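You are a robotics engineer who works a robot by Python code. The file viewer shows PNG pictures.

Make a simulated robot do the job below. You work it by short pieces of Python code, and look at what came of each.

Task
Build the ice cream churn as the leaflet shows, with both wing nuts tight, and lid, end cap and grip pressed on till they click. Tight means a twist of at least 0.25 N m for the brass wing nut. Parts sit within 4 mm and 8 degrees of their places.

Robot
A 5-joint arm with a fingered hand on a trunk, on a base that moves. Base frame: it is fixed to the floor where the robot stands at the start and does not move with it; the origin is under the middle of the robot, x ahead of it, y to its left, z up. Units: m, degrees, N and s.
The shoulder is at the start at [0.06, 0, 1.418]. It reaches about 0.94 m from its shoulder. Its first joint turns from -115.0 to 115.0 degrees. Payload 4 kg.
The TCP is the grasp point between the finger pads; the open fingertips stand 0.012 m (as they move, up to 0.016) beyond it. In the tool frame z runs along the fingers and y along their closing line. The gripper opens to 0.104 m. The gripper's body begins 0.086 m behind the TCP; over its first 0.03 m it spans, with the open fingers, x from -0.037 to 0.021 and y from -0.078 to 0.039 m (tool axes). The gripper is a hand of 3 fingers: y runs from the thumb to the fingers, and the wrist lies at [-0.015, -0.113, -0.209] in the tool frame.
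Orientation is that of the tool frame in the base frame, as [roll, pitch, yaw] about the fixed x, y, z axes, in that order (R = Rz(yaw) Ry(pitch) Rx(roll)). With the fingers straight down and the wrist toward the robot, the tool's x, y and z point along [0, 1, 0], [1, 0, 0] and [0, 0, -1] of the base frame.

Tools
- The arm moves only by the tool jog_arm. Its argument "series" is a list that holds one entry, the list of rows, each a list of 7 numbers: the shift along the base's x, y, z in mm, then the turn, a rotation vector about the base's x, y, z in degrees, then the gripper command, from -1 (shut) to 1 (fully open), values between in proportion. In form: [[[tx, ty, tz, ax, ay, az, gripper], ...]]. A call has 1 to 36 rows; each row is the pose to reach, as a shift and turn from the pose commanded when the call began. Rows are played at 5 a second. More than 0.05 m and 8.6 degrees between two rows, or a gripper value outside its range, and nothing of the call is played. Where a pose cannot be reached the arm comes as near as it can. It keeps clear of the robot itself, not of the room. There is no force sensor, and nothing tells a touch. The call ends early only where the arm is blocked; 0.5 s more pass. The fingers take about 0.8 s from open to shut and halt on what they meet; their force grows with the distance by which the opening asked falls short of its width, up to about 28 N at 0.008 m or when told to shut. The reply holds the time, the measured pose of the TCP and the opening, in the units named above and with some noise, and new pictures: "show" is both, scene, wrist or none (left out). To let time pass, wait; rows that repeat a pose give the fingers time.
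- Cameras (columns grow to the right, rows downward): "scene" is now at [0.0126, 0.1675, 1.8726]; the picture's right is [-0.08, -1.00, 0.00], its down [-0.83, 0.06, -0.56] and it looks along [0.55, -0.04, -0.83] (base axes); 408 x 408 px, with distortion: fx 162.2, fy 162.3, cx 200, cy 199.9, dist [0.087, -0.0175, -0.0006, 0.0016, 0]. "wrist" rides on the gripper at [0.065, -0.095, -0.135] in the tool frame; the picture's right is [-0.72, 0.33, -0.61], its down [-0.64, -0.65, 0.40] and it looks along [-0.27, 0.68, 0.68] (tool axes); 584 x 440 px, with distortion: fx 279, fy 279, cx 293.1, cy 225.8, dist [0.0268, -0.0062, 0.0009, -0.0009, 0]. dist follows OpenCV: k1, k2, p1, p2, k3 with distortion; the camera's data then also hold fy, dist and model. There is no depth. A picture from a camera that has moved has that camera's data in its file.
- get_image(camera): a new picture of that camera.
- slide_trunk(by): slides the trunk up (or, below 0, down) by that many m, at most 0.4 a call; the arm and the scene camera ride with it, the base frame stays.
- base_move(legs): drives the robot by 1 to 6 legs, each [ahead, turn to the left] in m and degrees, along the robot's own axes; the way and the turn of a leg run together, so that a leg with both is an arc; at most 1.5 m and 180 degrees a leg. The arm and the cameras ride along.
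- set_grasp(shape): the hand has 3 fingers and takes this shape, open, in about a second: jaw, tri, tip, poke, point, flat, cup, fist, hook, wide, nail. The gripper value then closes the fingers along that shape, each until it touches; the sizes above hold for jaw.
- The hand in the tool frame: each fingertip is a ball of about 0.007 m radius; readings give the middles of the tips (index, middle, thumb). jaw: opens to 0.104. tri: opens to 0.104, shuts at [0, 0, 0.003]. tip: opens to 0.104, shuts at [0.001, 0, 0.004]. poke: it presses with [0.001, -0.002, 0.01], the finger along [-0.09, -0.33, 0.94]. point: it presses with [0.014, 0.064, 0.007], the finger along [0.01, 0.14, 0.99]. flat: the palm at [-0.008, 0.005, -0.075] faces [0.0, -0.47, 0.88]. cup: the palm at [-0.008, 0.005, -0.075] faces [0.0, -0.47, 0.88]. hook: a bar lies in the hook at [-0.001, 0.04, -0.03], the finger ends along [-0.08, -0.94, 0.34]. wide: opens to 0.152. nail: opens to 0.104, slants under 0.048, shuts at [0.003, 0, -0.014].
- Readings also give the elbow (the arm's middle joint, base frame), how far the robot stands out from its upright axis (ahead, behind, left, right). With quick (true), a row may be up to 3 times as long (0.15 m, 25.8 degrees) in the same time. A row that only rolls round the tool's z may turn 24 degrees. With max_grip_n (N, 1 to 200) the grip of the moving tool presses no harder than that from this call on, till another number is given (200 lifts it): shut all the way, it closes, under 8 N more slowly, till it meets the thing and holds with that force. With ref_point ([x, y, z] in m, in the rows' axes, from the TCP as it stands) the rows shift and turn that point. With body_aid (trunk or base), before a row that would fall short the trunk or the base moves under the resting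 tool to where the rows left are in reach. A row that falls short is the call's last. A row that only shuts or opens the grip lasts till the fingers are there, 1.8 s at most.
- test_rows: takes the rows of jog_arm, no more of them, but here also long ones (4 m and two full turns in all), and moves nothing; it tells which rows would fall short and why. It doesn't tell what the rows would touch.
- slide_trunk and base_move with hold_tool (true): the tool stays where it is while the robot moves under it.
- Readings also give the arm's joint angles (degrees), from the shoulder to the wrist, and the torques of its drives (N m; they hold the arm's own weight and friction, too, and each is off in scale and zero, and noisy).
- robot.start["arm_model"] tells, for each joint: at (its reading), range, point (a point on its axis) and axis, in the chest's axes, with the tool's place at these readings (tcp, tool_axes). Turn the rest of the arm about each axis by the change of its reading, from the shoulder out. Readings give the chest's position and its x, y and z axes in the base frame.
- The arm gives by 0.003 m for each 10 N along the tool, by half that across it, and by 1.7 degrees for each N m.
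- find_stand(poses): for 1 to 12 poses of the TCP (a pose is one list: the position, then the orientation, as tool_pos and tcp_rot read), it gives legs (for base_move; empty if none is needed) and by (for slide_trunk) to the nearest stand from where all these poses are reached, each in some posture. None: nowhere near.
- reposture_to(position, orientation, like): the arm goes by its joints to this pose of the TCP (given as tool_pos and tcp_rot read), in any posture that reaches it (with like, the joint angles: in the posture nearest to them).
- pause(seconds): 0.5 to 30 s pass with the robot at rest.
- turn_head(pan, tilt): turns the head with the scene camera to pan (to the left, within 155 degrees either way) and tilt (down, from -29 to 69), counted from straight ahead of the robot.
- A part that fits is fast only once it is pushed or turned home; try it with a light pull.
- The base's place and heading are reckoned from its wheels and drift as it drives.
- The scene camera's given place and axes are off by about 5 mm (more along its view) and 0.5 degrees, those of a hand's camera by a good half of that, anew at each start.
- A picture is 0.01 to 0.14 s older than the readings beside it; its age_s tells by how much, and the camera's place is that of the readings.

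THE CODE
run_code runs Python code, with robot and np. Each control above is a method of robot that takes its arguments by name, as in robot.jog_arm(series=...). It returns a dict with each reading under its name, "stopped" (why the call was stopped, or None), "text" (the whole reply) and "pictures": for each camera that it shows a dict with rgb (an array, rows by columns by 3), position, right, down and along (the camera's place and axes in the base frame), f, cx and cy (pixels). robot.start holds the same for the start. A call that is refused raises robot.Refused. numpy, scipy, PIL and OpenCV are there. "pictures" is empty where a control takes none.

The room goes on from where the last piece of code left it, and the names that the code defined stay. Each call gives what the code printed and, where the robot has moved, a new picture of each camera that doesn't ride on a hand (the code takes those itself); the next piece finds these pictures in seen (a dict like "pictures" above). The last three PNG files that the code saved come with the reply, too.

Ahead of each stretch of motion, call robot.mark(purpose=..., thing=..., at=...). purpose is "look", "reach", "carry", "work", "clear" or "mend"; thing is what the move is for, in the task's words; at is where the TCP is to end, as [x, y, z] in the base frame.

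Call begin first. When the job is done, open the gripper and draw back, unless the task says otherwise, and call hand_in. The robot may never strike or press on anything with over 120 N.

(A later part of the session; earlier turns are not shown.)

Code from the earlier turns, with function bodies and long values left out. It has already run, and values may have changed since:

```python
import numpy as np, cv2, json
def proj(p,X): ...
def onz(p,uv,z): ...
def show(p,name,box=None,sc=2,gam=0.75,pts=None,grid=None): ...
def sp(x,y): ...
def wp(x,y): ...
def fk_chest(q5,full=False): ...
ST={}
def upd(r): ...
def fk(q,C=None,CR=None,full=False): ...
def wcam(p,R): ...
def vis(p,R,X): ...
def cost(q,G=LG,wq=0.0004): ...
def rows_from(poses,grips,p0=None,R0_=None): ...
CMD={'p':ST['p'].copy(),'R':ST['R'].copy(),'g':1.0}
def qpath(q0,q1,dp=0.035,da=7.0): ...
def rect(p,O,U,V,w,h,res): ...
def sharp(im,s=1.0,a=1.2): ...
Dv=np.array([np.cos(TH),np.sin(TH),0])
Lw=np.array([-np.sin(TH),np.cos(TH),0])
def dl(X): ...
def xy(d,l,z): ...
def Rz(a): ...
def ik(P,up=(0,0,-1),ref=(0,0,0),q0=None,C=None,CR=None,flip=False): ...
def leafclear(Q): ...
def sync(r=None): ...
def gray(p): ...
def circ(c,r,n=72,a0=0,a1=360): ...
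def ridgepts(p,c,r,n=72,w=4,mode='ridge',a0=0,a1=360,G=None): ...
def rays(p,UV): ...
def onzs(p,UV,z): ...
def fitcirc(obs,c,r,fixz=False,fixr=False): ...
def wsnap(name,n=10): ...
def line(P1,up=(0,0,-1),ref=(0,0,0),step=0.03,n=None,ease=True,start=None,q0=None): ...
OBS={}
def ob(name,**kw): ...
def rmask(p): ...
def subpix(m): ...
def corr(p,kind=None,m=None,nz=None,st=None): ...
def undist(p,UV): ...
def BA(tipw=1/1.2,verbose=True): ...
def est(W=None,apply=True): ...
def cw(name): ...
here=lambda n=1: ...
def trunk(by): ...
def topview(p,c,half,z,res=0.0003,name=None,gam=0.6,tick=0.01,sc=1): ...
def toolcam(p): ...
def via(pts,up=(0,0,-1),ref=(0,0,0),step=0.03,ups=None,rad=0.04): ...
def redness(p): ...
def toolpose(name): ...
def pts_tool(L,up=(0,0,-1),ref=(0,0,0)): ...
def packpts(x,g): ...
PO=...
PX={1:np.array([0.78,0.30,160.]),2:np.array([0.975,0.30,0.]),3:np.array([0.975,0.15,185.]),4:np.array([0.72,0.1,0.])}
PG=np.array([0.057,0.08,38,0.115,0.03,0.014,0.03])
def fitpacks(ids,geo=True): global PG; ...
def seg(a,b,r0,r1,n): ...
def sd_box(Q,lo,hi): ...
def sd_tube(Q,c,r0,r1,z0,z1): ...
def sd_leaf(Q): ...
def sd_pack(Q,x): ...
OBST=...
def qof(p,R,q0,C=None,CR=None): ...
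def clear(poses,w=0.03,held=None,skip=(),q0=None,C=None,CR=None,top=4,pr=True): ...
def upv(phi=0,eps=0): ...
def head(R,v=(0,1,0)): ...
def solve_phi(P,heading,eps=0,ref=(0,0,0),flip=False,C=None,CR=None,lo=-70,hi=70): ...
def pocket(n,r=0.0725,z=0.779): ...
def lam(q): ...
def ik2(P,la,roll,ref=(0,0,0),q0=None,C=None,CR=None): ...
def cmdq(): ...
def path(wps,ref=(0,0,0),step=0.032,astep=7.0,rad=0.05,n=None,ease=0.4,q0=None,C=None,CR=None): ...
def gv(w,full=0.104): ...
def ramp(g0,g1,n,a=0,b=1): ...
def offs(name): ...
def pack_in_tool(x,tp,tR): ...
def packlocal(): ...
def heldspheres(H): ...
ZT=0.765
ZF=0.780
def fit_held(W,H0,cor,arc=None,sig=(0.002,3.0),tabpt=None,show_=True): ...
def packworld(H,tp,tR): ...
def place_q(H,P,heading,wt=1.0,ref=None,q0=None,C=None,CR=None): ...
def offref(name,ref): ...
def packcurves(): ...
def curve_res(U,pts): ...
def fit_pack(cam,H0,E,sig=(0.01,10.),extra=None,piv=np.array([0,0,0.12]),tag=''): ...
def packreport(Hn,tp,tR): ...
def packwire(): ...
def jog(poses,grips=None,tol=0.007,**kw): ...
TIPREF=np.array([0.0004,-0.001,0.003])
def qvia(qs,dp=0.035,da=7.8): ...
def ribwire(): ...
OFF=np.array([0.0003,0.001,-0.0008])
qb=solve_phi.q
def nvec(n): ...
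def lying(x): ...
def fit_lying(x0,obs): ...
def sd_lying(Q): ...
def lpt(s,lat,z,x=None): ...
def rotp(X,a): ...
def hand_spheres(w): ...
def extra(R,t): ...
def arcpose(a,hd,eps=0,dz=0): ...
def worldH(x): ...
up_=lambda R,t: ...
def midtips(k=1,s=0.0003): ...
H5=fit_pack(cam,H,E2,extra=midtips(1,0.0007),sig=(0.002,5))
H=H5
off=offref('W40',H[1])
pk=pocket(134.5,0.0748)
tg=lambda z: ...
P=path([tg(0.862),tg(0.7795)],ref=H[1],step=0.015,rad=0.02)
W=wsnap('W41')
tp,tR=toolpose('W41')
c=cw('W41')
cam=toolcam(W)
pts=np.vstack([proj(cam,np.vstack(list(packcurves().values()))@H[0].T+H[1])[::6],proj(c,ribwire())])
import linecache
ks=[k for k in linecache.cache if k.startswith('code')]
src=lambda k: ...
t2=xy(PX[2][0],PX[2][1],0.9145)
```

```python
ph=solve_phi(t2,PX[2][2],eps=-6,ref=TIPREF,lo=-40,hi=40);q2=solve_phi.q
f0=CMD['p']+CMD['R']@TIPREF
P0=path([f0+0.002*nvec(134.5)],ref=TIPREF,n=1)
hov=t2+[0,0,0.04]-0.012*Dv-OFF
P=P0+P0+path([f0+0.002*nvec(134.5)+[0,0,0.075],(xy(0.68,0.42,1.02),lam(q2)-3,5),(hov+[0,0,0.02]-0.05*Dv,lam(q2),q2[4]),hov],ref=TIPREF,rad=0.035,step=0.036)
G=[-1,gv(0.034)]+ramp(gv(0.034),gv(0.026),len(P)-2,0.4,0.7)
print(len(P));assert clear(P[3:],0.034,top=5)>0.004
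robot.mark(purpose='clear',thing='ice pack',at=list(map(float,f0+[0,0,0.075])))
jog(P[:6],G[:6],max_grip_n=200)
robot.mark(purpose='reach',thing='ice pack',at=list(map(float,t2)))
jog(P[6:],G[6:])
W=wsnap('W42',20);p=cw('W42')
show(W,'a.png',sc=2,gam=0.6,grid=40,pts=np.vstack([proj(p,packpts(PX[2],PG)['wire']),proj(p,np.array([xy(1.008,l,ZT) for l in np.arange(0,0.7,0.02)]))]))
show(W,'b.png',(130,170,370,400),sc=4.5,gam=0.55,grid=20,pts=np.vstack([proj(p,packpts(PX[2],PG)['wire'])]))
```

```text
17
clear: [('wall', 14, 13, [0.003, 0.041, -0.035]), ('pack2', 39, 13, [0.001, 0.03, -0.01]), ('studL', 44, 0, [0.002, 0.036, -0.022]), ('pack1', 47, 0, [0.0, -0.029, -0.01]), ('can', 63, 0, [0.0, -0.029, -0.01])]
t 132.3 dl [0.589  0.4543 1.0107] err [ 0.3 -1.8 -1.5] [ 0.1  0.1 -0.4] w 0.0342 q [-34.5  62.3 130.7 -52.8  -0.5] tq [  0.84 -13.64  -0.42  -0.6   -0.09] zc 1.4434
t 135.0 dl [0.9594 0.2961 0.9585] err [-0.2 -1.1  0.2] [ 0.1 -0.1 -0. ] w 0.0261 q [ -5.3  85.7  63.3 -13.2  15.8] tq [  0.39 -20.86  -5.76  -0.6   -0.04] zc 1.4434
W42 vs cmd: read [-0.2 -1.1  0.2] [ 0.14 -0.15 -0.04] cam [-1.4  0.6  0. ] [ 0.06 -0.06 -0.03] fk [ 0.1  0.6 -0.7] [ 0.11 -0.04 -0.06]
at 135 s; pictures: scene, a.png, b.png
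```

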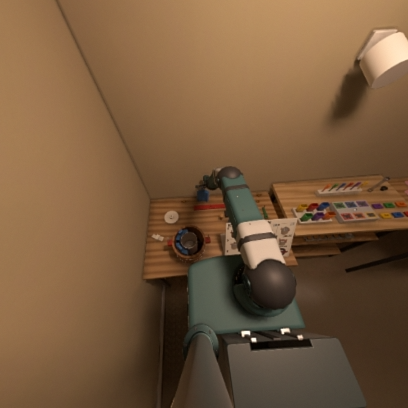

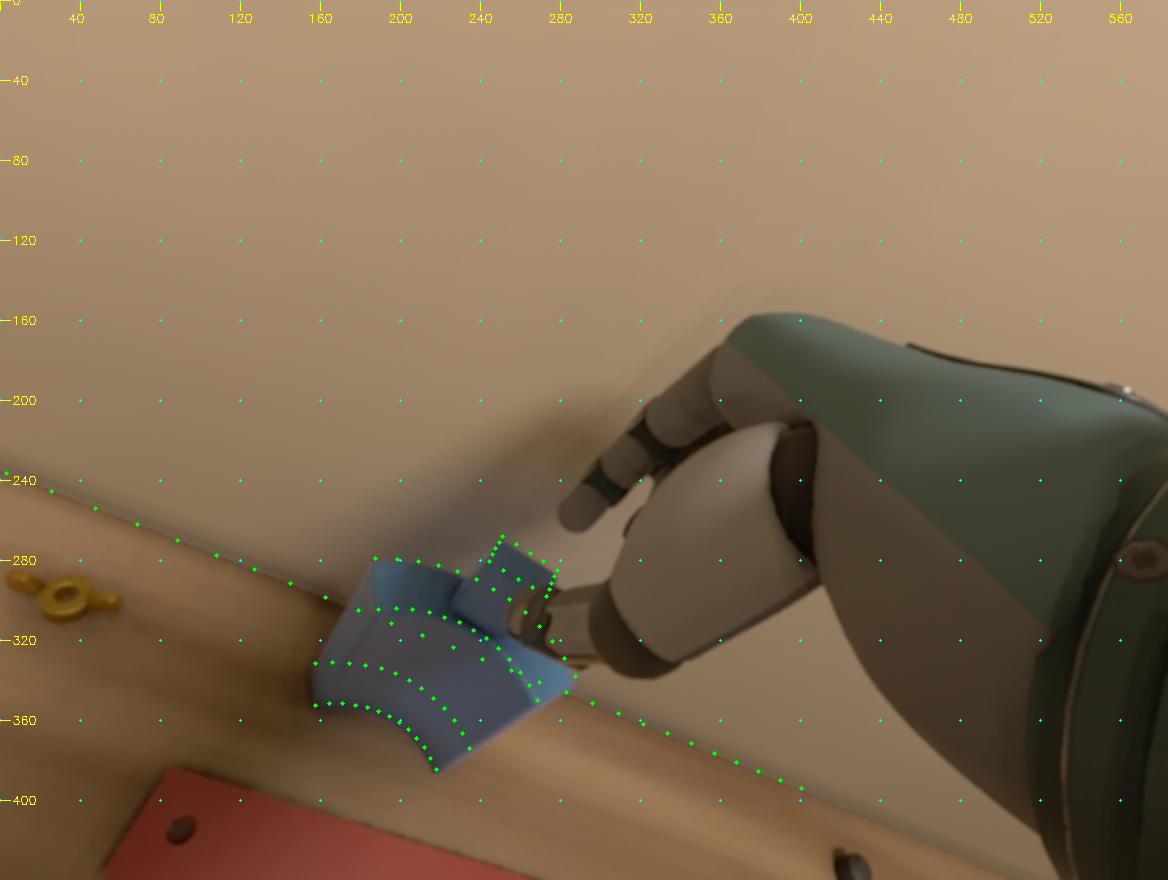

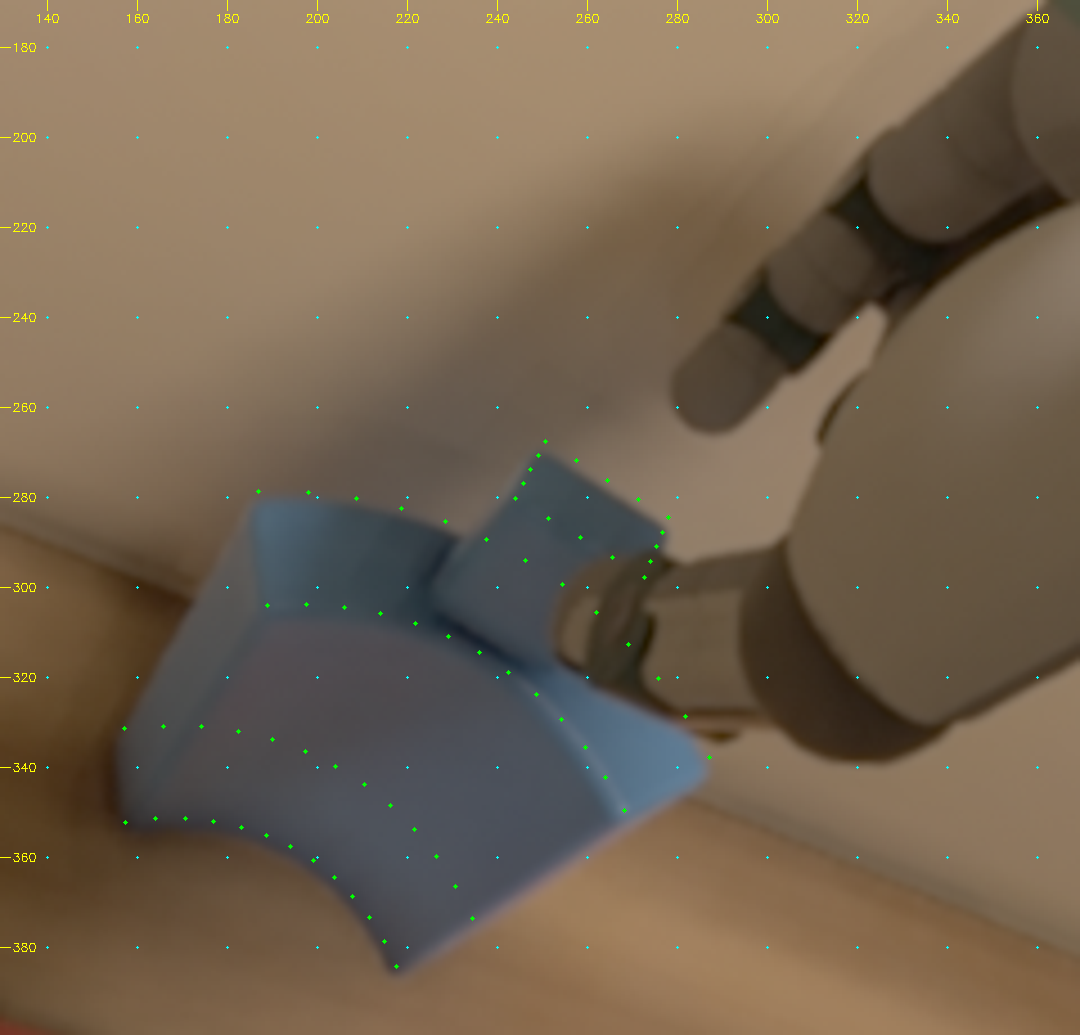

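```python
print({k:list(v.keys()) for k,v in OBS.items()})
ob('brL',W42=(90.5,414.5))
BA()
PO[2]={'W42':dict(top=(185.3,281.3),tip=(187,306.5),bip=(156.5,354),bim=(217.3,387),tim=(268,353),tom=(288.5,340),Top=(249,269.7),Tom=(279,287.5))}
fitpacks([2],geo=False)
p=cw('W42')
show(W,'a.png',(0,260,80,330),sc=12,gam=0.55,grid=10)
print(dl(onz(p,(32.5,296),0.775)))
```

```text
{'boss': ['W2', 'W3', 'W4'], 'spacer2': ['W2', 'W3', 'W7'], 'nut2': ['W2', 'W3', 'W4'], 'padA': ['W2', 'W3', 'W4', 'W5', 'W6', 'S3', 'W13', 'W14'], 'padB': ['W2', 'W3', 'W4', 'W5', 'W6'], 'crankhole': ['W2', 'W3'], 'crankpin': ['W2', 'W3'], 'tablecorner': ['W2', 'W3', 'W4', 'S3', 'S2'], 'leafback': ['W2', 'W3', 'W7'], 'bridgecorner': ['W2', 'W3', 'W7', 'S3', 'S2', 'W13', 'W14', 'W26'], 'lf0': ['W1', 'W0'], 'lf1': ['W1', 'W0'], 'lf2': ['W1', 'W0'], 'lf3': ['W1', 'W0'], 'lf4': ['W1', 'W0'], 'lf5': ['W1', 'W0'], 'lf6': ['W1', 'W0'], 'lf7': ['W1', 'W0'], 'lf8': ['W1', 'W0'], 'lf9': ['W1', 'W0'], 'lf10': ['W1', 'W0'], 'lf11': ['W1', 'W0'], 'lf12': ['W1', 'W0'], 'lf13': ['W1', 'W0'], 'lf14': ['W1', 'W0'], 'lf15': ['W1', 'W0'], 'lf16': ['W1', 'W0'], 'lf17': ['W1', 'W0'], 'lf18': ['W1', 'W0'], 'lf19': ['W1', 'W0'], 'lf20': ['W1', 'W0'], 'lf21': ['W1', 'W0'], 'lf22': ['W1', 'W0'], 'lf23': ['W1', 'W0'], 'lf24': ['W1', 'W0'], 'lf25': ['W1', 'W0'], 'lf26': ['W1', 'W0'], 'lf27': ['W1', 'W0'], 'lf28': ['W1', 'W0'], 'lf29': ['W1', 'W0'], 'lf30': ['W1', 'W0'], 'lf31': ['W1', 'W0'], 'lf32': ['W1', 'W0'], 'lf33': ['W1', 'W0'], 'lf34': ['W1', 'W0'], 'lf35': ['W1', 'W0'], 'lf36': ['W1', 'W0'], 'lf37': ['W1', 'W0'], 'lf38': ['W1', 'W0'], 'lf39': ['W1', 'W0'], 'ribL': ['W8', 'W9', 'W10'], 'lidhole': ['W8', 'W12', 'S3', 'S2', 'W22', 'W23', 'W24', 'W32'], 'ribN': ['W9', 'W10', 'W12'], 'lugL': ['W9', 'W12'], 'canc': ['S3', 'S2',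 'W3', 'W4'], 'buck': ['S3', 'S2', 'S0', 'W9', 'W8'], 'leafTL': ['W0', 'W1', 'S0', 'S3', 'S2'], 'leafBL': ['W0', 'S0', 'S3'], 'studRtop': ['W0', 'S3', 'S0', 'W15'], 'sp1': ['W0', 'S0', 'S3', 'W15', 'W17'], 'shafttop': ['S3', 'S0'], 'shaftfoot': ['W7', 'W8', 'S3', 'W26', 'W29'], 'brM': ['W7', 'W13', 'W14', 'W26', 'W31'], 'brR': ['W7', 'W13', 'W14', 'W26'], 'cap': ['W13', 'W5', 'W4', 'W6', 'W14'], 'studLtop': ['W15', 'W12', 'W9', 'W17', 'W23', 'W24'], 'leafbackL': ['W15', 'W7', 'W26', 'W31'], 'padC': ['W22', 'W12', 'W26', 'W24', 'W29', 'W27'], 'brL': ['W22', 'W23', 'W29', 'W31'], 'boss2': ['W31', 'W23', 'W24', 'W25'], 'nut1': ['W32', 'S3']}
rms 0.903872356052079 mount [ 0.9072  0.4809 -4.0869] [-0.2311  0.5297  0.2145] sd [0.4513 0.4319 0.6546] [0.0743 0.0664 0.0585]
scene [0.34   0.6316 5.6114] [-0.2551 -0.0459 -0.0183] stn {0: array([ 0.0063, -0.0016, -0.0127]), 1: array([0., 0., 0.])} tipres [-0.8538  1.5882  0.0464  0.9584  0.9109 -1.8434  0.0196 -0.1024]
{1: array([  0.5262,   0.4812, 133.    ,   0.78  ]), 2: array([ 0.9693,  0.3002, -8.2121]), 3: array([ 0.6261,  0.4809, 43.6   ,  0.78  ]), 4: array([  0.7178,   0.0966, -11.8632])} [ 0.0606  0.0816 36.1265  0.1209  0.0248  0.0126  0.0394] rms 0.6992641581048092
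[0.963  0.4598 0.775 ]
at 135 s; pictures: a.png
```

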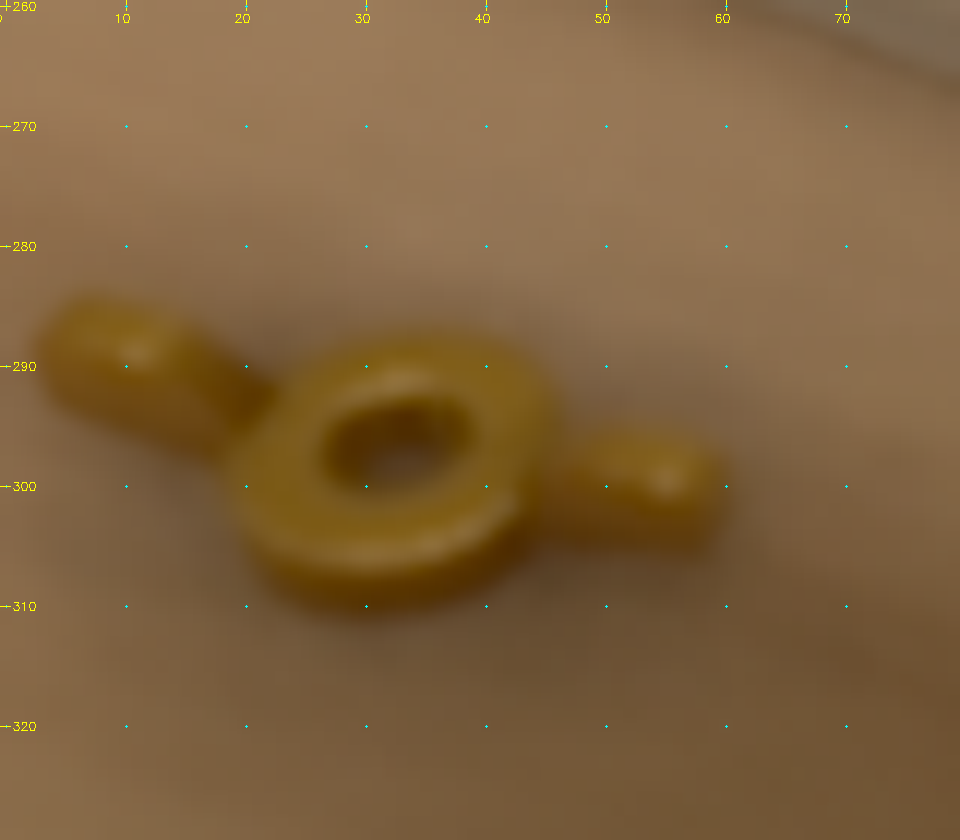

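```python
ob('nut1',W42=(32.5,296.5))
O=0.7*offref('W42',TIPREF)+0.3*(ST['p']-CMD['p']);print(O)
g2=xy(PX[2][0],PX[2][1],0.9135)-0.0015*nvec(PX[2][2])
P=path([g2+[0,0,0.02]-O,g2-O],ref=TIPREF,n=3,rad=0.006);clear(P,0.026)
jog(P+P[-1:],[gv(0.026)]*3+[-1],max_grip_n=16);print(ST['fingertips'])
H=pack_in_tool(PX[2],CMD['p']+O,CMD['R'])
W=wsnap('W43',10);cam=toolcam(W)
show(W,'b.png',(130,190,370,420),sc=4.5,gam=0.55,grid=20,pts=proj(cam,packwire()@H[0].T+H[1]))
```

```text
[-0.0005  0.0007  0.0001]
clear: [('wall', 7, 2, [0.003, 0.039, -0.035]), ('pack2', 11, 2, [0.001, 0.026, -0.01]), ('shaft', 123, 2, [-0.015, -0.092, -0.181]), ('table', 150, 2, [0.0, -0.026, -0.01])]
t 138.2 dl [0.9698 0.2991 0.9144] err [ 0.8  0.1 -1.9] [ 0.2 -0.1 -0.1] w 0.0102 q [-5.3 95.1 50.7 -9.8 15.8] tq [  0.32 -21.09  -7.13  -0.84  -0.02] zc 1.4433
[[0.002, 0.0112, 0.0043], [-0.0085, -0.0041, -0.0568], [0.0004, -0.0125, 0.0033]]
W43 vs cmd: read [ 0.8  0.1 -1.9] [ 0.16 -0.06 -0.11] cam [-0.1  0.4 -0.8] [ 0.08  0.   -0.1 ] fk [-1.3 -0.3 -2.8] [ 0.14  0.18 -0.15]
at 138 s; pictures: scene, b.png
```

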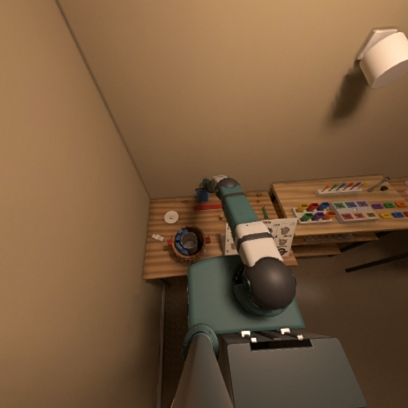

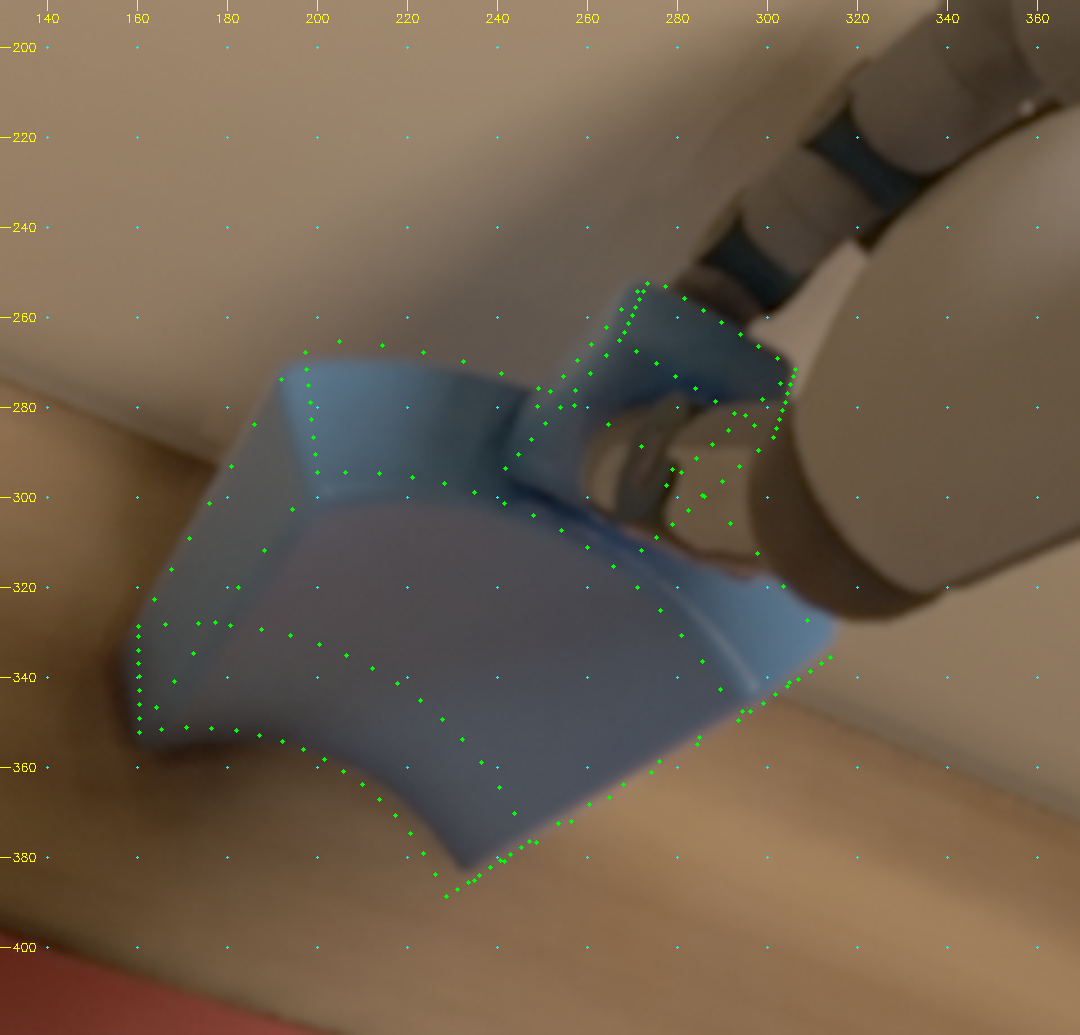

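```python
OBST.pop('pack2',None)
site=np.array([0.79,0.315]);q0=cmdq()
f0=CMD['p']+CMD['R']@H[1]
P=path([f0+[0,0,0.04]-0.008*Dv,(xy(site[0],site[1],0.807)-O,lam(q0)-3,q0[4]),xy(site[0],site[1],0.774)-O],ref=H[1],rad=0.025,step=0.028)
print(len(P));clear(P,0.012,heldspheres(H))
robot.mark(purpose='carry',thing='ice pack',at=list(map(float,P[-1][0])))
jog(P,-1);print(ST['fingertips'])
W=wsnap('W44',10);cam=toolcam(W)
show(W,'b.png',(130,190,370,420),sc=4.5,gam=0.55,grid=20,pts=proj(cam,packwire()@H[0].T+H[1]))
```

```text
9
clear: [('table', 8, 8, [-0.007, -0.016, 0.141]), ('wall', 14, 0, [0.003, 0.035, -0.035]), ('grip', 62, 8, [-0.061, -0.023, 0.13]), ('leaflet', 73, 8, [-0.015, -0.092, -0.181])]
t 140.5 dl [0.7971 0.314  0.9253] err [-0.7 -0.5  0.1] [ 0.1 -0.2 -0.2] w 0.0101 q [ -8.3  79.   96.2 -36.6  15.8] tq [  0.05 -18.02  -3.07  -0.77   0.  ] zc 1.4434
[[0.0014, 0.0115, 0.0039], [-0.0079, -0.0016, -0.0586], [0.0002, -0.0123, 0.003]]
W44 vs cmd: read [-0.7 -0.5  0.1] [ 0.1  -0.23 -0.22] cam [ 0.1 -0.5  0.5] [ 0.02 -0.34 -0.13] fk [-0.  -0.6 -0.3] [ 0.07 -0.21 -0.18]
at 141 s; pictures: scene, b.png
```

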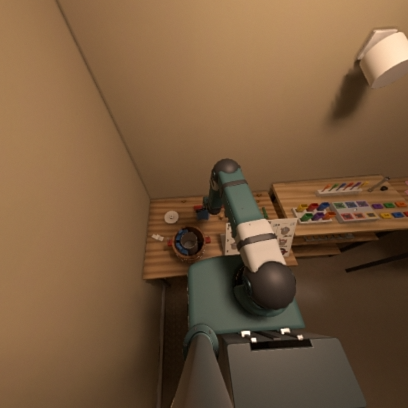

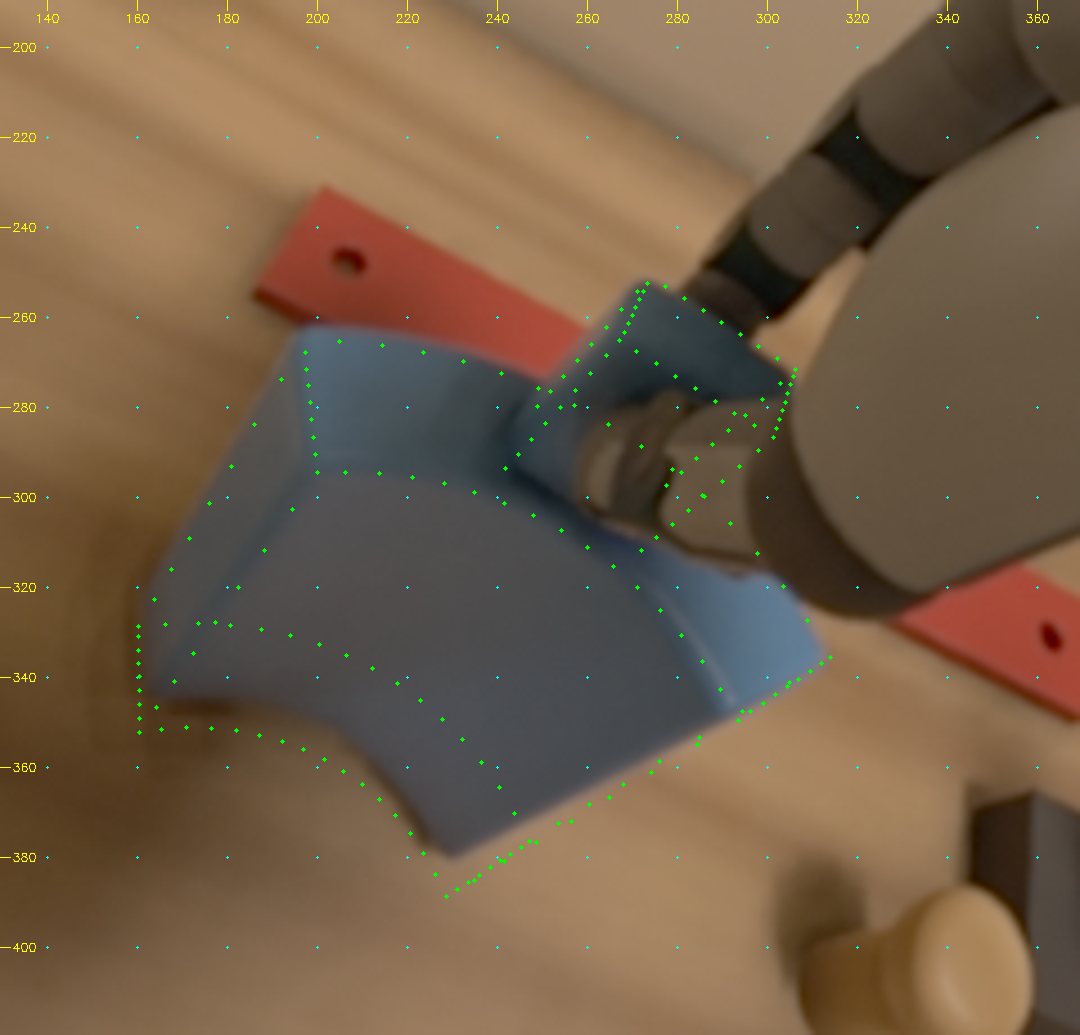

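```python
ob('brL',W44=(207,247.5));ob('brR',W44=(363,331))
E=dict(bi=[(175,344.2),(195,347),(210,357),(222,373)],vim=[(240,375),(265,362.5),(288,351)],tem=[(298,345),(308,338.5)],to=[(205,261.5),(225,264.5),(245,272.5)],vop=[(190,272),(175,299),(165,318)],To=[(280,255),(290,261.5),(300,269.5)],Vop=[(265,259),(255,272)])
H=fit_pack(cam,H,E,extra=midtips(0,0.0007),sig=(0.003,6));tp,tR=toolpose('W44');X=packworld(H,tp,tR);print(X)
O=0.6*offref('W44',TIPREF)+0.4*(ST['p']-CMD['p']);print(O)
pk=pocket(314.5,0.0718,ZF)
ph=solve_phi(xy(pk[0],pk[1],0.93),44.5,ref=TIPREF);qp=solve_phi.q;print(ph,qp,lam(qp))
tab=dl(tp+tR@(H[0]@[0,0,0.148]+H[1]));print('tab',tab)
t1=xy(tab[0],tab[1],0.910)
qz=ik2(t1,lam(qp),qp[4],TIPREF)[0];hz=head(fk(qz)[1]);print('target heading',hz)
ph=solve_phi(t1,X[1]+90,eps=29,ref=TIPREF,lo=-40,hi=10);qb=solve_phi.q;print(ph,qb,lam(qb))
```

```text
fit [ 1.5  0.4 -0.3] [-2.7  0.4  1.7] sd [0.3 0.3 0.6] [0.2 0.3 0.5] rms 0.84
(array([0.7973, 0.3164, 0.7748]), np.float64(-7.497194105980437), (np.float64(0.2362817504268674), np.float64(-0.06052331351739357)))
[-0.0002 -0.0005  0.0004]
-16.517782850772253 [-24.9028  76.1688 120.5234 -56.7415 -26.2293] 40.04926228710846
tab [0.7979 0.3162 0.9228]
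target heading 30.975329310157697
Traceback (most recent call last):
  File "code94", line 10, in <module>
    ph=solve_phi(t1,X[1]+90,eps=29,ref=TIPREF,lo=-40,hi=10);qb=solve_phi.q;print(ph,qb,lam(qb))
  File "code32", line 59, in solve_phi
    ph=brentq(f,lo,hi,xtol=1e-3);f(ph);return ph
ValueError: f(a) and f(b) must have different signs
at 141 s; pictures: none, as the robot has not moved
```

```python
c0=CMD['p']+CMD['R']@TIPREF;c1=c0-[0,0,0.0095];h0=head(CMD['R']);print(h0,dl(c1))
P1=path([c1],ref=TIPREF,n=2)
P2=[]
for s in (0.3,0.7,1):
    solve_phi(c1,h0-14*s,eps=-2*(1-s),ref=TIPREF,lo=-10,hi=45);P2.append(fk(solve_phi.q))
qa=solve_phi.q;n1=X[1]-13
ph=solve_phi(t1-O,n1+90,eps=29,ref=TIPREF,lo=-40,hi=10);qb=solve_phi.q;print(qa,lam(qa),ph,qb,lam(qb))
PX[2]=np.array([tab[0],tab[1],n1]);OBST['pack2']=lambda Q:sd_pack(Q,PX[2])
P3=path([(t1-O+[0,0,0.006],22,-20),(t1-O+[0,0,0.001],lam(qb),qb[4])],ref=TIPREF,q0=qa,astep=7.8,ease=0.2);print(len(P3))
clear(P3,0.046,q0=qa)
for p_,R_ in P3:
    T=np.array([[0,0.029,0.004],[0,-0.031,0.003]])@R_.T+p_;print((sd_pack(dl(T),PX[2])*1e3-7).round(1),end=' ')
```

```text
-5.165186492848781 [0.7969 0.3156 0.9127]
[ -7.4786  81.4305  95.3137 -38.6054  32.7161] 41.86125994583506 -17.1993844063979 [-14.1148  80.3308  78.8025   4.3927 -65.8986] 16.474032891541725
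15
clear: [('pack2', 8, 14, [0.0, -0.034, -0.01]), ('leaflet', 64, 0, [-0.015, -0.113, -0.209]), ('bucket', 103, 0, [0.0, -0.043, -0.035]), ('studR', 112, 14, [0.068, -0.103, -0.143])]
[15.9 17.2] [15.6 16.7] [15.1 16. ] [14.2 14.9] [13.  13.5] [11.7 12. ] [10.4 10.4] [9.2 8.9] [8.2 7.7] [7.5 6.9] [7.1 6.5] [7.  6.4] [6.3 6.6] [4.8 6.5] [3.4 6.2]
at 141 s; pictures: none, as the robot has not moved
```

```python
jog(P1,-1)
robot.mark(purpose='work',thing='ice pack',at=list(map(float,c1)))
jog(P2,-1,max_grip_n=6);print(ST['fingertips'])
W=wsnap('W45',6)
show(W,'a.png',(130,190,370,420),sc=3,gam=0.55,grid=20,pts=proj(cw('W45'),packpts(PX[2],PG)['wire']))
robot.mark(purpose='reach',thing='ice pack',at=list(map(float,t1)))
jog(here(1)+P3,[gv(0.046)]*(len(P3)-2)+[gv(0.044)]*3,max_grip_n=200)
W=wsnap('W46',16);p=cw('W46')
show(W,'b.png',(120,160,380,400),sc=4.2,gam=0.55,grid=20,pts=proj(p,packpts(PX[2],PG)['wire']))
```

```text
t 141.3 dl [0.7981 0.314  0.9149] err [ 0.3 -0.7 -0.8] [ 0.1 -0.2 -0.1] w 0.0101 q [ -8.4  80.6  94.6 -36.6  15.9] tq [  0.35 -18.18  -3.32  -0.9   -0.03] zc 1.4434
t 143.0 dl [0.7971 0.314  0.9134] err [-0.3  0.1 -2. ] [ 0.2 -0.  -0.2] w 0.0101 q [ -7.4  81.6  95.2 -38.6  33. ] tq [  0.63 -17.55  -1.98  -0.65  -0.07] zc 1.4434
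[[0.001, 0.0118, 0.0049], [-0.0079, -0.0016, -0.0586], [0.0012, -0.0123, 0.0023]]
W45 vs cmd: read [-0.3  0.1 -2. ] [ 0.19 -0.02 -0.2 ] cam [ 0.8 -0.2 -0.6] [-0.01 -0.17 -0.1 ] fk [-0.5 -0.5 -1.1] [ 0.19  0.03 -0.29]
t 147.7 dl [0.7976 0.3192 0.911 ] err [-0.7  0.2 -1.8] [0.1 0.1 0.1] w 0.0431 q [-14.1  80.6  78.2   4.8 -65.9] tq [  0.82 -18.07  -4.32  -0.23  -0.06] zc 1.4434
W46 vs cmd: read [-0.7  0.2 -1.8] [0.06 0.07 0.07] cam [ 0.9  1.2 -1.9] [0.08 0.21 0.08] fk [ 1.5 -0.1 -1.6] [-0.    0.06 -0.01]
at 148 s; pictures: scene, a.png, b.png
```

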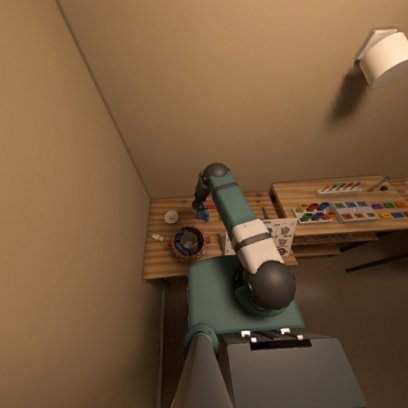

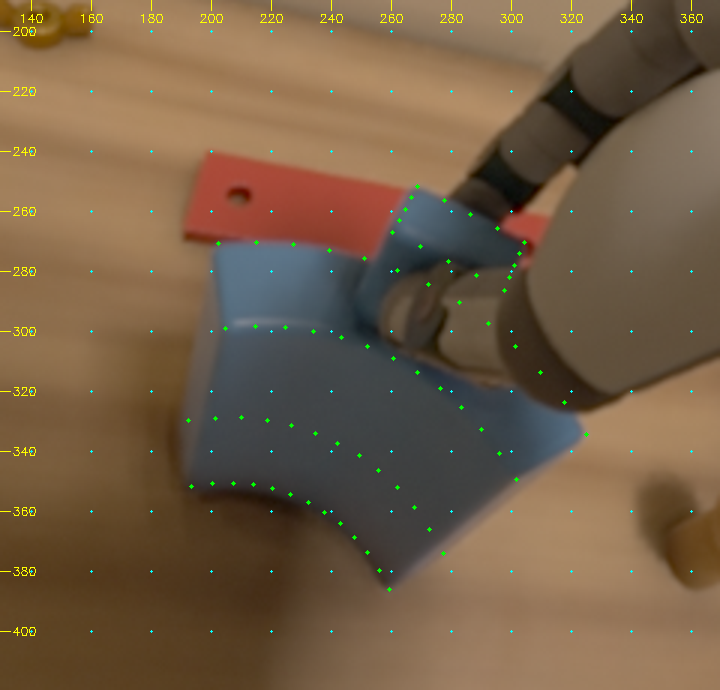

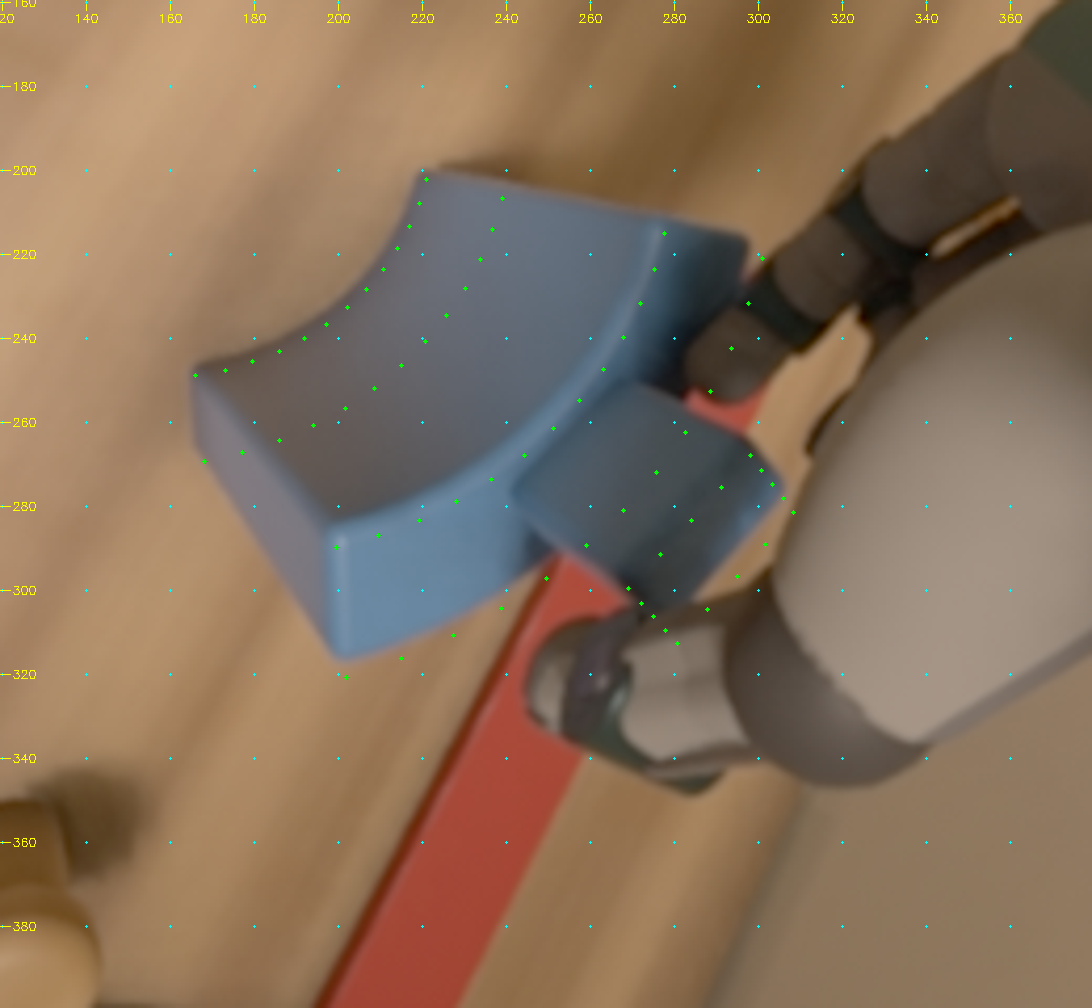

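```python
ob('brL',W45=(209,254.5));BA(verbose=False)
PO[2]={'W46':dict(bim=(164.7,246.5),bom=(165.5,267),tom=(200,317.5),tim=(198,285),bip=(219,199.5),tip=(274.5,211),top=(298.5,216.5),Top=(307.5,275))}
fitpacks([2],geo=False)
t1=xy(PX[2][0],PX[2][1],0.9105)
O=0.7*offref('W46',TIPREF)+0.3*(ST['p']-CMD['p']);print(O,(t1-O-CMD['p']-CMD['R']@TIPREF)*1e3)
h0=PX[2][2]+90
solve_phi(t1-O,h0,eps=29,ref=TIPREF,lo=-40,hi=10);P=[fk(solve_phi.q)]
robot.mark(purpose='work',thing='ice pack',at=list(map(float,t1)))
jog(P+P,[gv(0.044),-1],max_grip_n=4);print(ST['fingertips'])
P=[]
for s in np.linspace(0,1,9)[1:]:
    s=0.6*s+0.4*(3*s*s-2*s**3)
    solve_phi(t1-O,h0+(hz-3-h0)*s,eps=29,ref=TIPREF,lo=-40,hi=10);P.append(fk(solve_phi.q))
jog(P,-1);print(ST['fingertips'])
W=wsnap('W47',16);p=cw('W47');PX[2][2]=hz-90
show(W,'b.png',(120,160,380,400),sc=4.2,gam=0.55,grid=20,pts=proj(p,packpts(PX[2],PG)['wire']))
```

```text
{1: array([  0.5262,   0.4812, 133.    ,   0.78  ]), 2: array([  0.795 ,   0.3183, -19.7242]), 3: array([ 0.6261,  0.4809, 43.6   ,  0.78  ]), 4: array([  0.7178,   0.0966, -11.8632])} [ 0.0606  0.0816 36.1265  0.1209  0.0248  0.0126  0.0394] rms 0.7450462280583242
[ 0.0004  0.0009 -0.0019] [-2.9891  1.3352  1.7371]
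t 149.6 dl [0.7935 0.3202 0.9128] err [-1.4  0.9 -1.7] [-0.1 -0.1 -0.2] w 0.0298 q [-14.4  79.8  80.3   2.9 -66.6] tq [  0.12 -18.46  -4.23  -0.33  -0.08] zc 1.4434
[[-0.0008, 0.0219, 0.0048], [-0.0081, -0.003, -0.0542], [-0.0001, -0.0232, 0.003]]
t 151.7 dl [0.796  0.3195 0.9148] err [-0.6  1.5  0.3] [ 0.1 -0.  -0.4] w 0.0292 q [-11.1  83.4  67.9  20.2 -19.5] tq [  0.97 -18.95  -4.93  -0.24  -0.1 ] zc 1.4434
[[-0.0008, 0.0219, 0.0048], [-0.0081, -0.003, -0.0542], [-0.0007, -0.023, 0.0031]]
W47 vs cmd: read [-0.6  1.5  0.3] [ 0.06 -0.03 -0.36] cam [-0.4  2.2 -0.5] [ 0.05 -0.07 -0.17] fk [ 0.3  0.6 -0.7] [ 0.04 -0.05 -0.22]
at 152 s; pictures: scene, b.png
```

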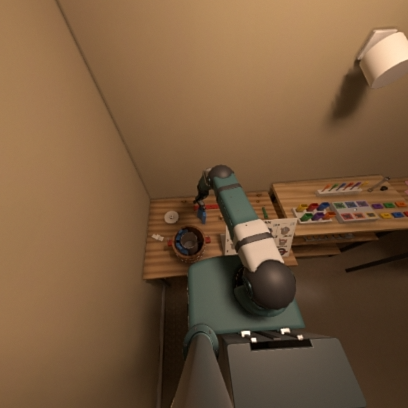

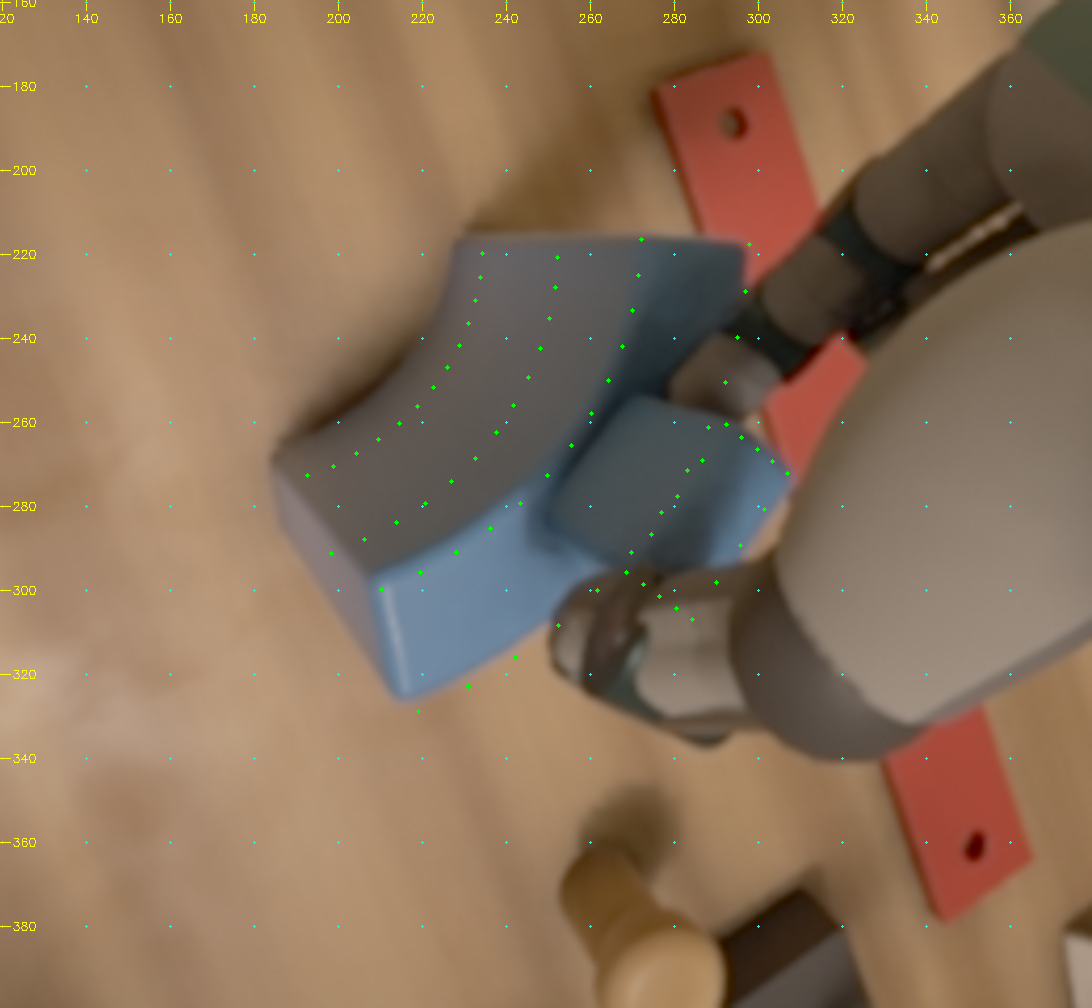

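```python
E=dict(bi=[(196,261.3),(210,251),(221,235),(226,222)],vim=[(190,275),(200,288)],vom=[(193,296),(205,315)],to=[(222,324.5),(235,318.5),(248,310.5),(296.5,225)],tep=[(278,215),(292,216.8)],vip=[(240,214.5),(260,214)],ti=[(220,290),(235,281.5)],Tep=[(298,263.5),(304,269)],To=[(303,281),(298,289)])
Hw=fit_pack(p,worldH(PX[2]),E,sig=(0.004,6));print(packworld(Hw,np.zeros(3),np.eye(3)),hz-90)
print(dl(Hw[0]@[0,0,0.148]+Hw[1]))
show(W,'b.png',(120,160,380,400),sc=4.2,gam=0.55,grid=20,pts=proj(p,packwire()@Hw[0].T+Hw[1]))
```

```text
fit [-1.2  2.8  2.7] [ 3.8  1.9 -2. ] sd [0.3 0.3 0.9] [0.2 0.2 0.4] rms 1.19
(array([0.7873, 0.3276, 0.768 ]), np.float64(-61.06995395206062), (np.float64(2.7327007064231323), np.float64(-3.282368945766369))) -59.0246706898423
[0.7944 0.3191 0.9156]
at 152 s; pictures: b.png
```

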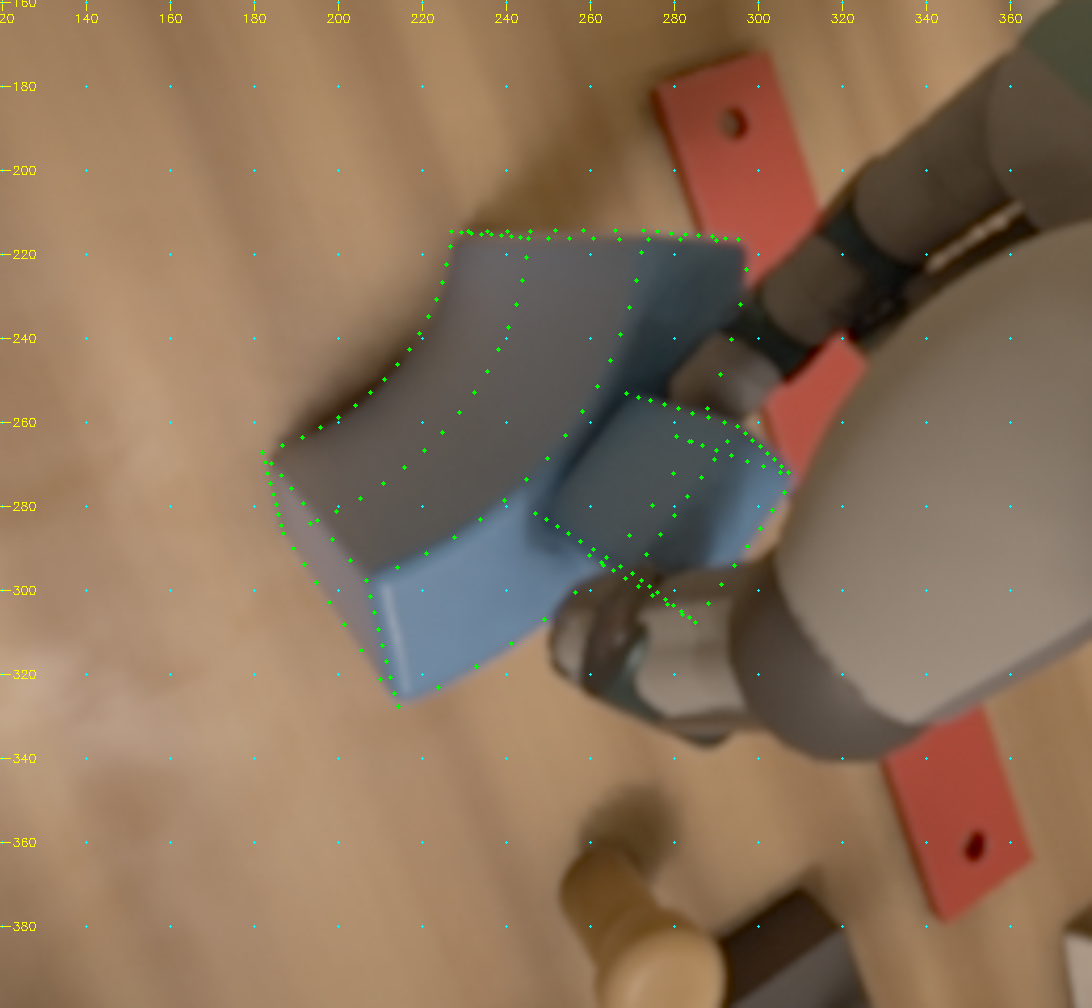

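```python
PX[2]=np.array([0.788,0.3268,-61.0])
c0=CMD['p']+CMD['R']@TIPREF;c1=c0+0.0064*-Dv+0.0077*Lw-[0,0,0.0005]
P=path([c1],ref=TIPREF,n=2)
jog(P,-1)
t1z=xy(PX[2][0],PX[2][1],0.9155)
O=np.array([-0.0003,0.001,-0.0005])
solve_phi(t1z,PX[2][2]+90,ref=TIPREF);qz=solve_phi.q
P=here(1)+path([(t1z-O+[0,0,0.002],lam(qz),qz[4])],ref=TIPREF,astep=7.5)
robot.mark(purpose='reach',thing='ice pack',at=list(map(float,t1z)))
jog(P,gv(0.044),max_grip_n=200);print(ST['fingertips'])
W=wsnap('W48',20);p=cw('W48')
show(W,'w.png',(130,170,390,420),sc=4.2,gam=0.55,grid=20,pts=proj(p,packpts(PX[2],PG)['wire']))
```

```text
t 152.6 dl [0.7899 0.3272 0.9133] err [-0.3  1.4 -0.7] [ 0.  -0.3 -0.4] w 0.0292 q [-12.   82.9  69.6  18.8 -19.4] tq [  0.23 -18.34  -4.54  -0.24  -0.07] zc 1.4434
t 154.9 dl [0.79   0.3272 0.9203] err [ 0.9  0.3 -0.7] [ 0.  -0.1 -0.2] w 0.0434 q [-12.3  78.4  95.2 -32.9 -22.2] tq [  0.53 -16.94  -2.99  -0.53  -0.06] zc 1.4434
[[-0.0001, 0.0287, 0.0041], [-0.0092, -0.0042, -0.0464], [0.0003, -0.0295, 0.0031]]
W48 vs cmd: read [ 0.9  0.3 -0.7] [ 0.04 -0.09 -0.17] cam [ 0.7 -1.1  0. ] [-0.03 -0.06  0.02] fk [ 1.   0.3 -0.6] [ 0.1  -0.12 -0.1 ]
at 155 s; pictures: scene, w.png
```

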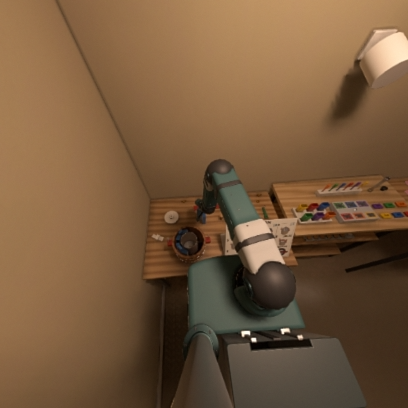

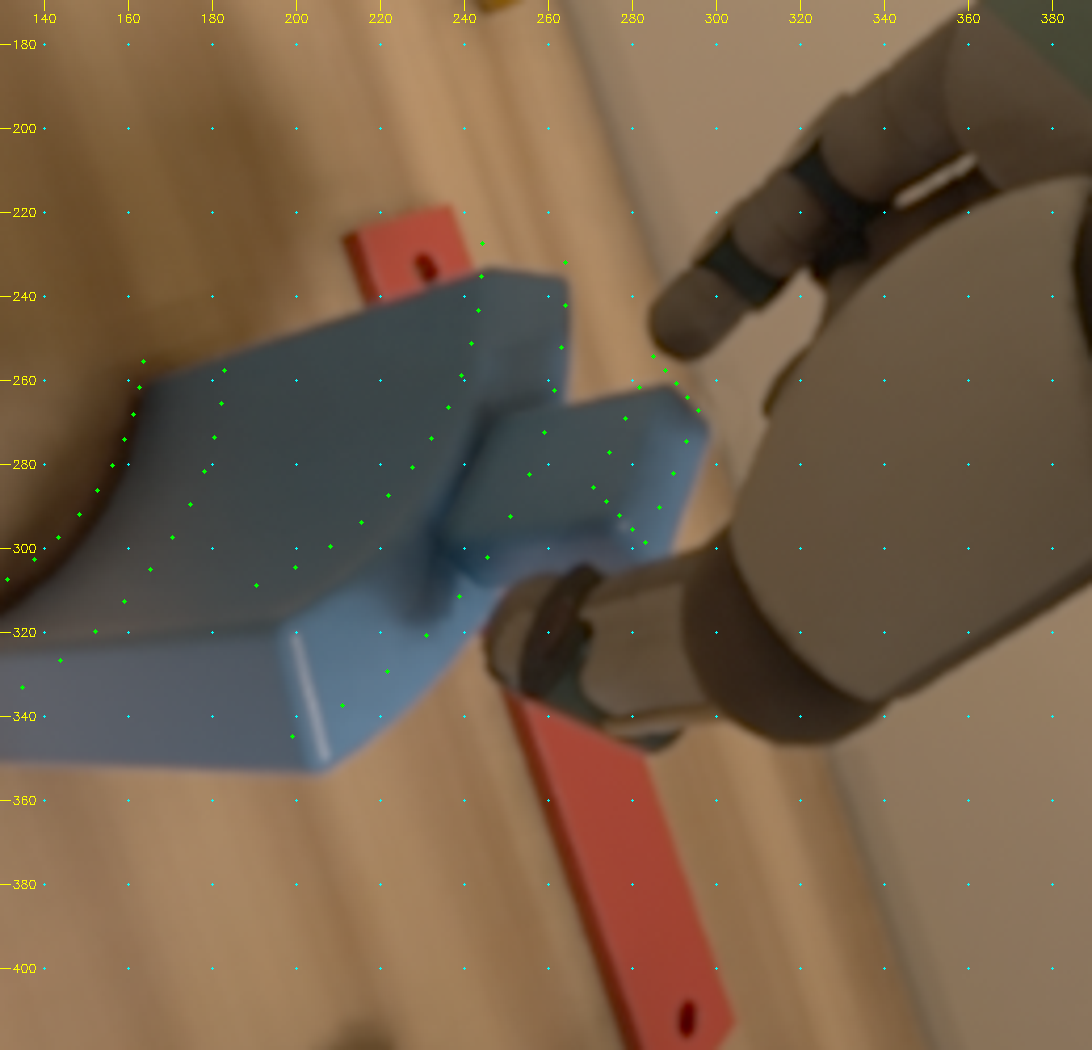

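```python
ob('brL',W48=(231,233),W47=(294,188.7));ob('brR',W48=(293,412),W47=(351.5,361));BA(verbose=False)
PO[2]={'W48':dict(tom=(206,354),tim=(195,318.5),tip=(245,233),top=(265.3,236),bip=(164,259.5),Tip=(288.3,260.7),Top=(299.3,272))}
fitpacks([2],geo=False);p=cw('W48')
show(W,'w.png',(100,200,340,380),sc=4.6,gam=0.55,grid=20,pts=proj(p,packpts(PX[2],PG)['wire']))
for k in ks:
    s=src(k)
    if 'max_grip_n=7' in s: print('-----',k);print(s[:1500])
```

```text
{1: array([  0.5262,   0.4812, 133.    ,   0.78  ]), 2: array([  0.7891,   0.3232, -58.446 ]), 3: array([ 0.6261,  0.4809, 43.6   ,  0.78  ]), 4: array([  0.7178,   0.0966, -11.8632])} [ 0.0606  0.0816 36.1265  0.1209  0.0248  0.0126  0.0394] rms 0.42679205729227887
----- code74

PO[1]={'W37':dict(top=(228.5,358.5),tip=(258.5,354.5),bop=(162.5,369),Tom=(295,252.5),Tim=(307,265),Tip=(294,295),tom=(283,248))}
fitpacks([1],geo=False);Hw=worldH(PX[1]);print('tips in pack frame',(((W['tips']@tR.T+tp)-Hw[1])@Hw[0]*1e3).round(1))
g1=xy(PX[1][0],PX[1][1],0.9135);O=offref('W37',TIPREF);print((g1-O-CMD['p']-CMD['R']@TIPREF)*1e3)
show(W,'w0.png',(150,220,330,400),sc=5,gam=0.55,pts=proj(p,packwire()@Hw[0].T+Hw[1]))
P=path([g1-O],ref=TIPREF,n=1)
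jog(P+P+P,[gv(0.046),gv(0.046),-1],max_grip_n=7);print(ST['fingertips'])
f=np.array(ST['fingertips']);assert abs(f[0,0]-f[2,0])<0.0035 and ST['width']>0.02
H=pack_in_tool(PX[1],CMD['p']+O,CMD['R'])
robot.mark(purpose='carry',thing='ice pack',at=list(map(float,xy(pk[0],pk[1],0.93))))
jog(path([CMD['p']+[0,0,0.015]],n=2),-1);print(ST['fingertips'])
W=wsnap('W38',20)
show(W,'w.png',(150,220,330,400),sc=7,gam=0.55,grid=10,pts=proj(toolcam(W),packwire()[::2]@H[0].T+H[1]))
at 155 s; pictures: w.png
```

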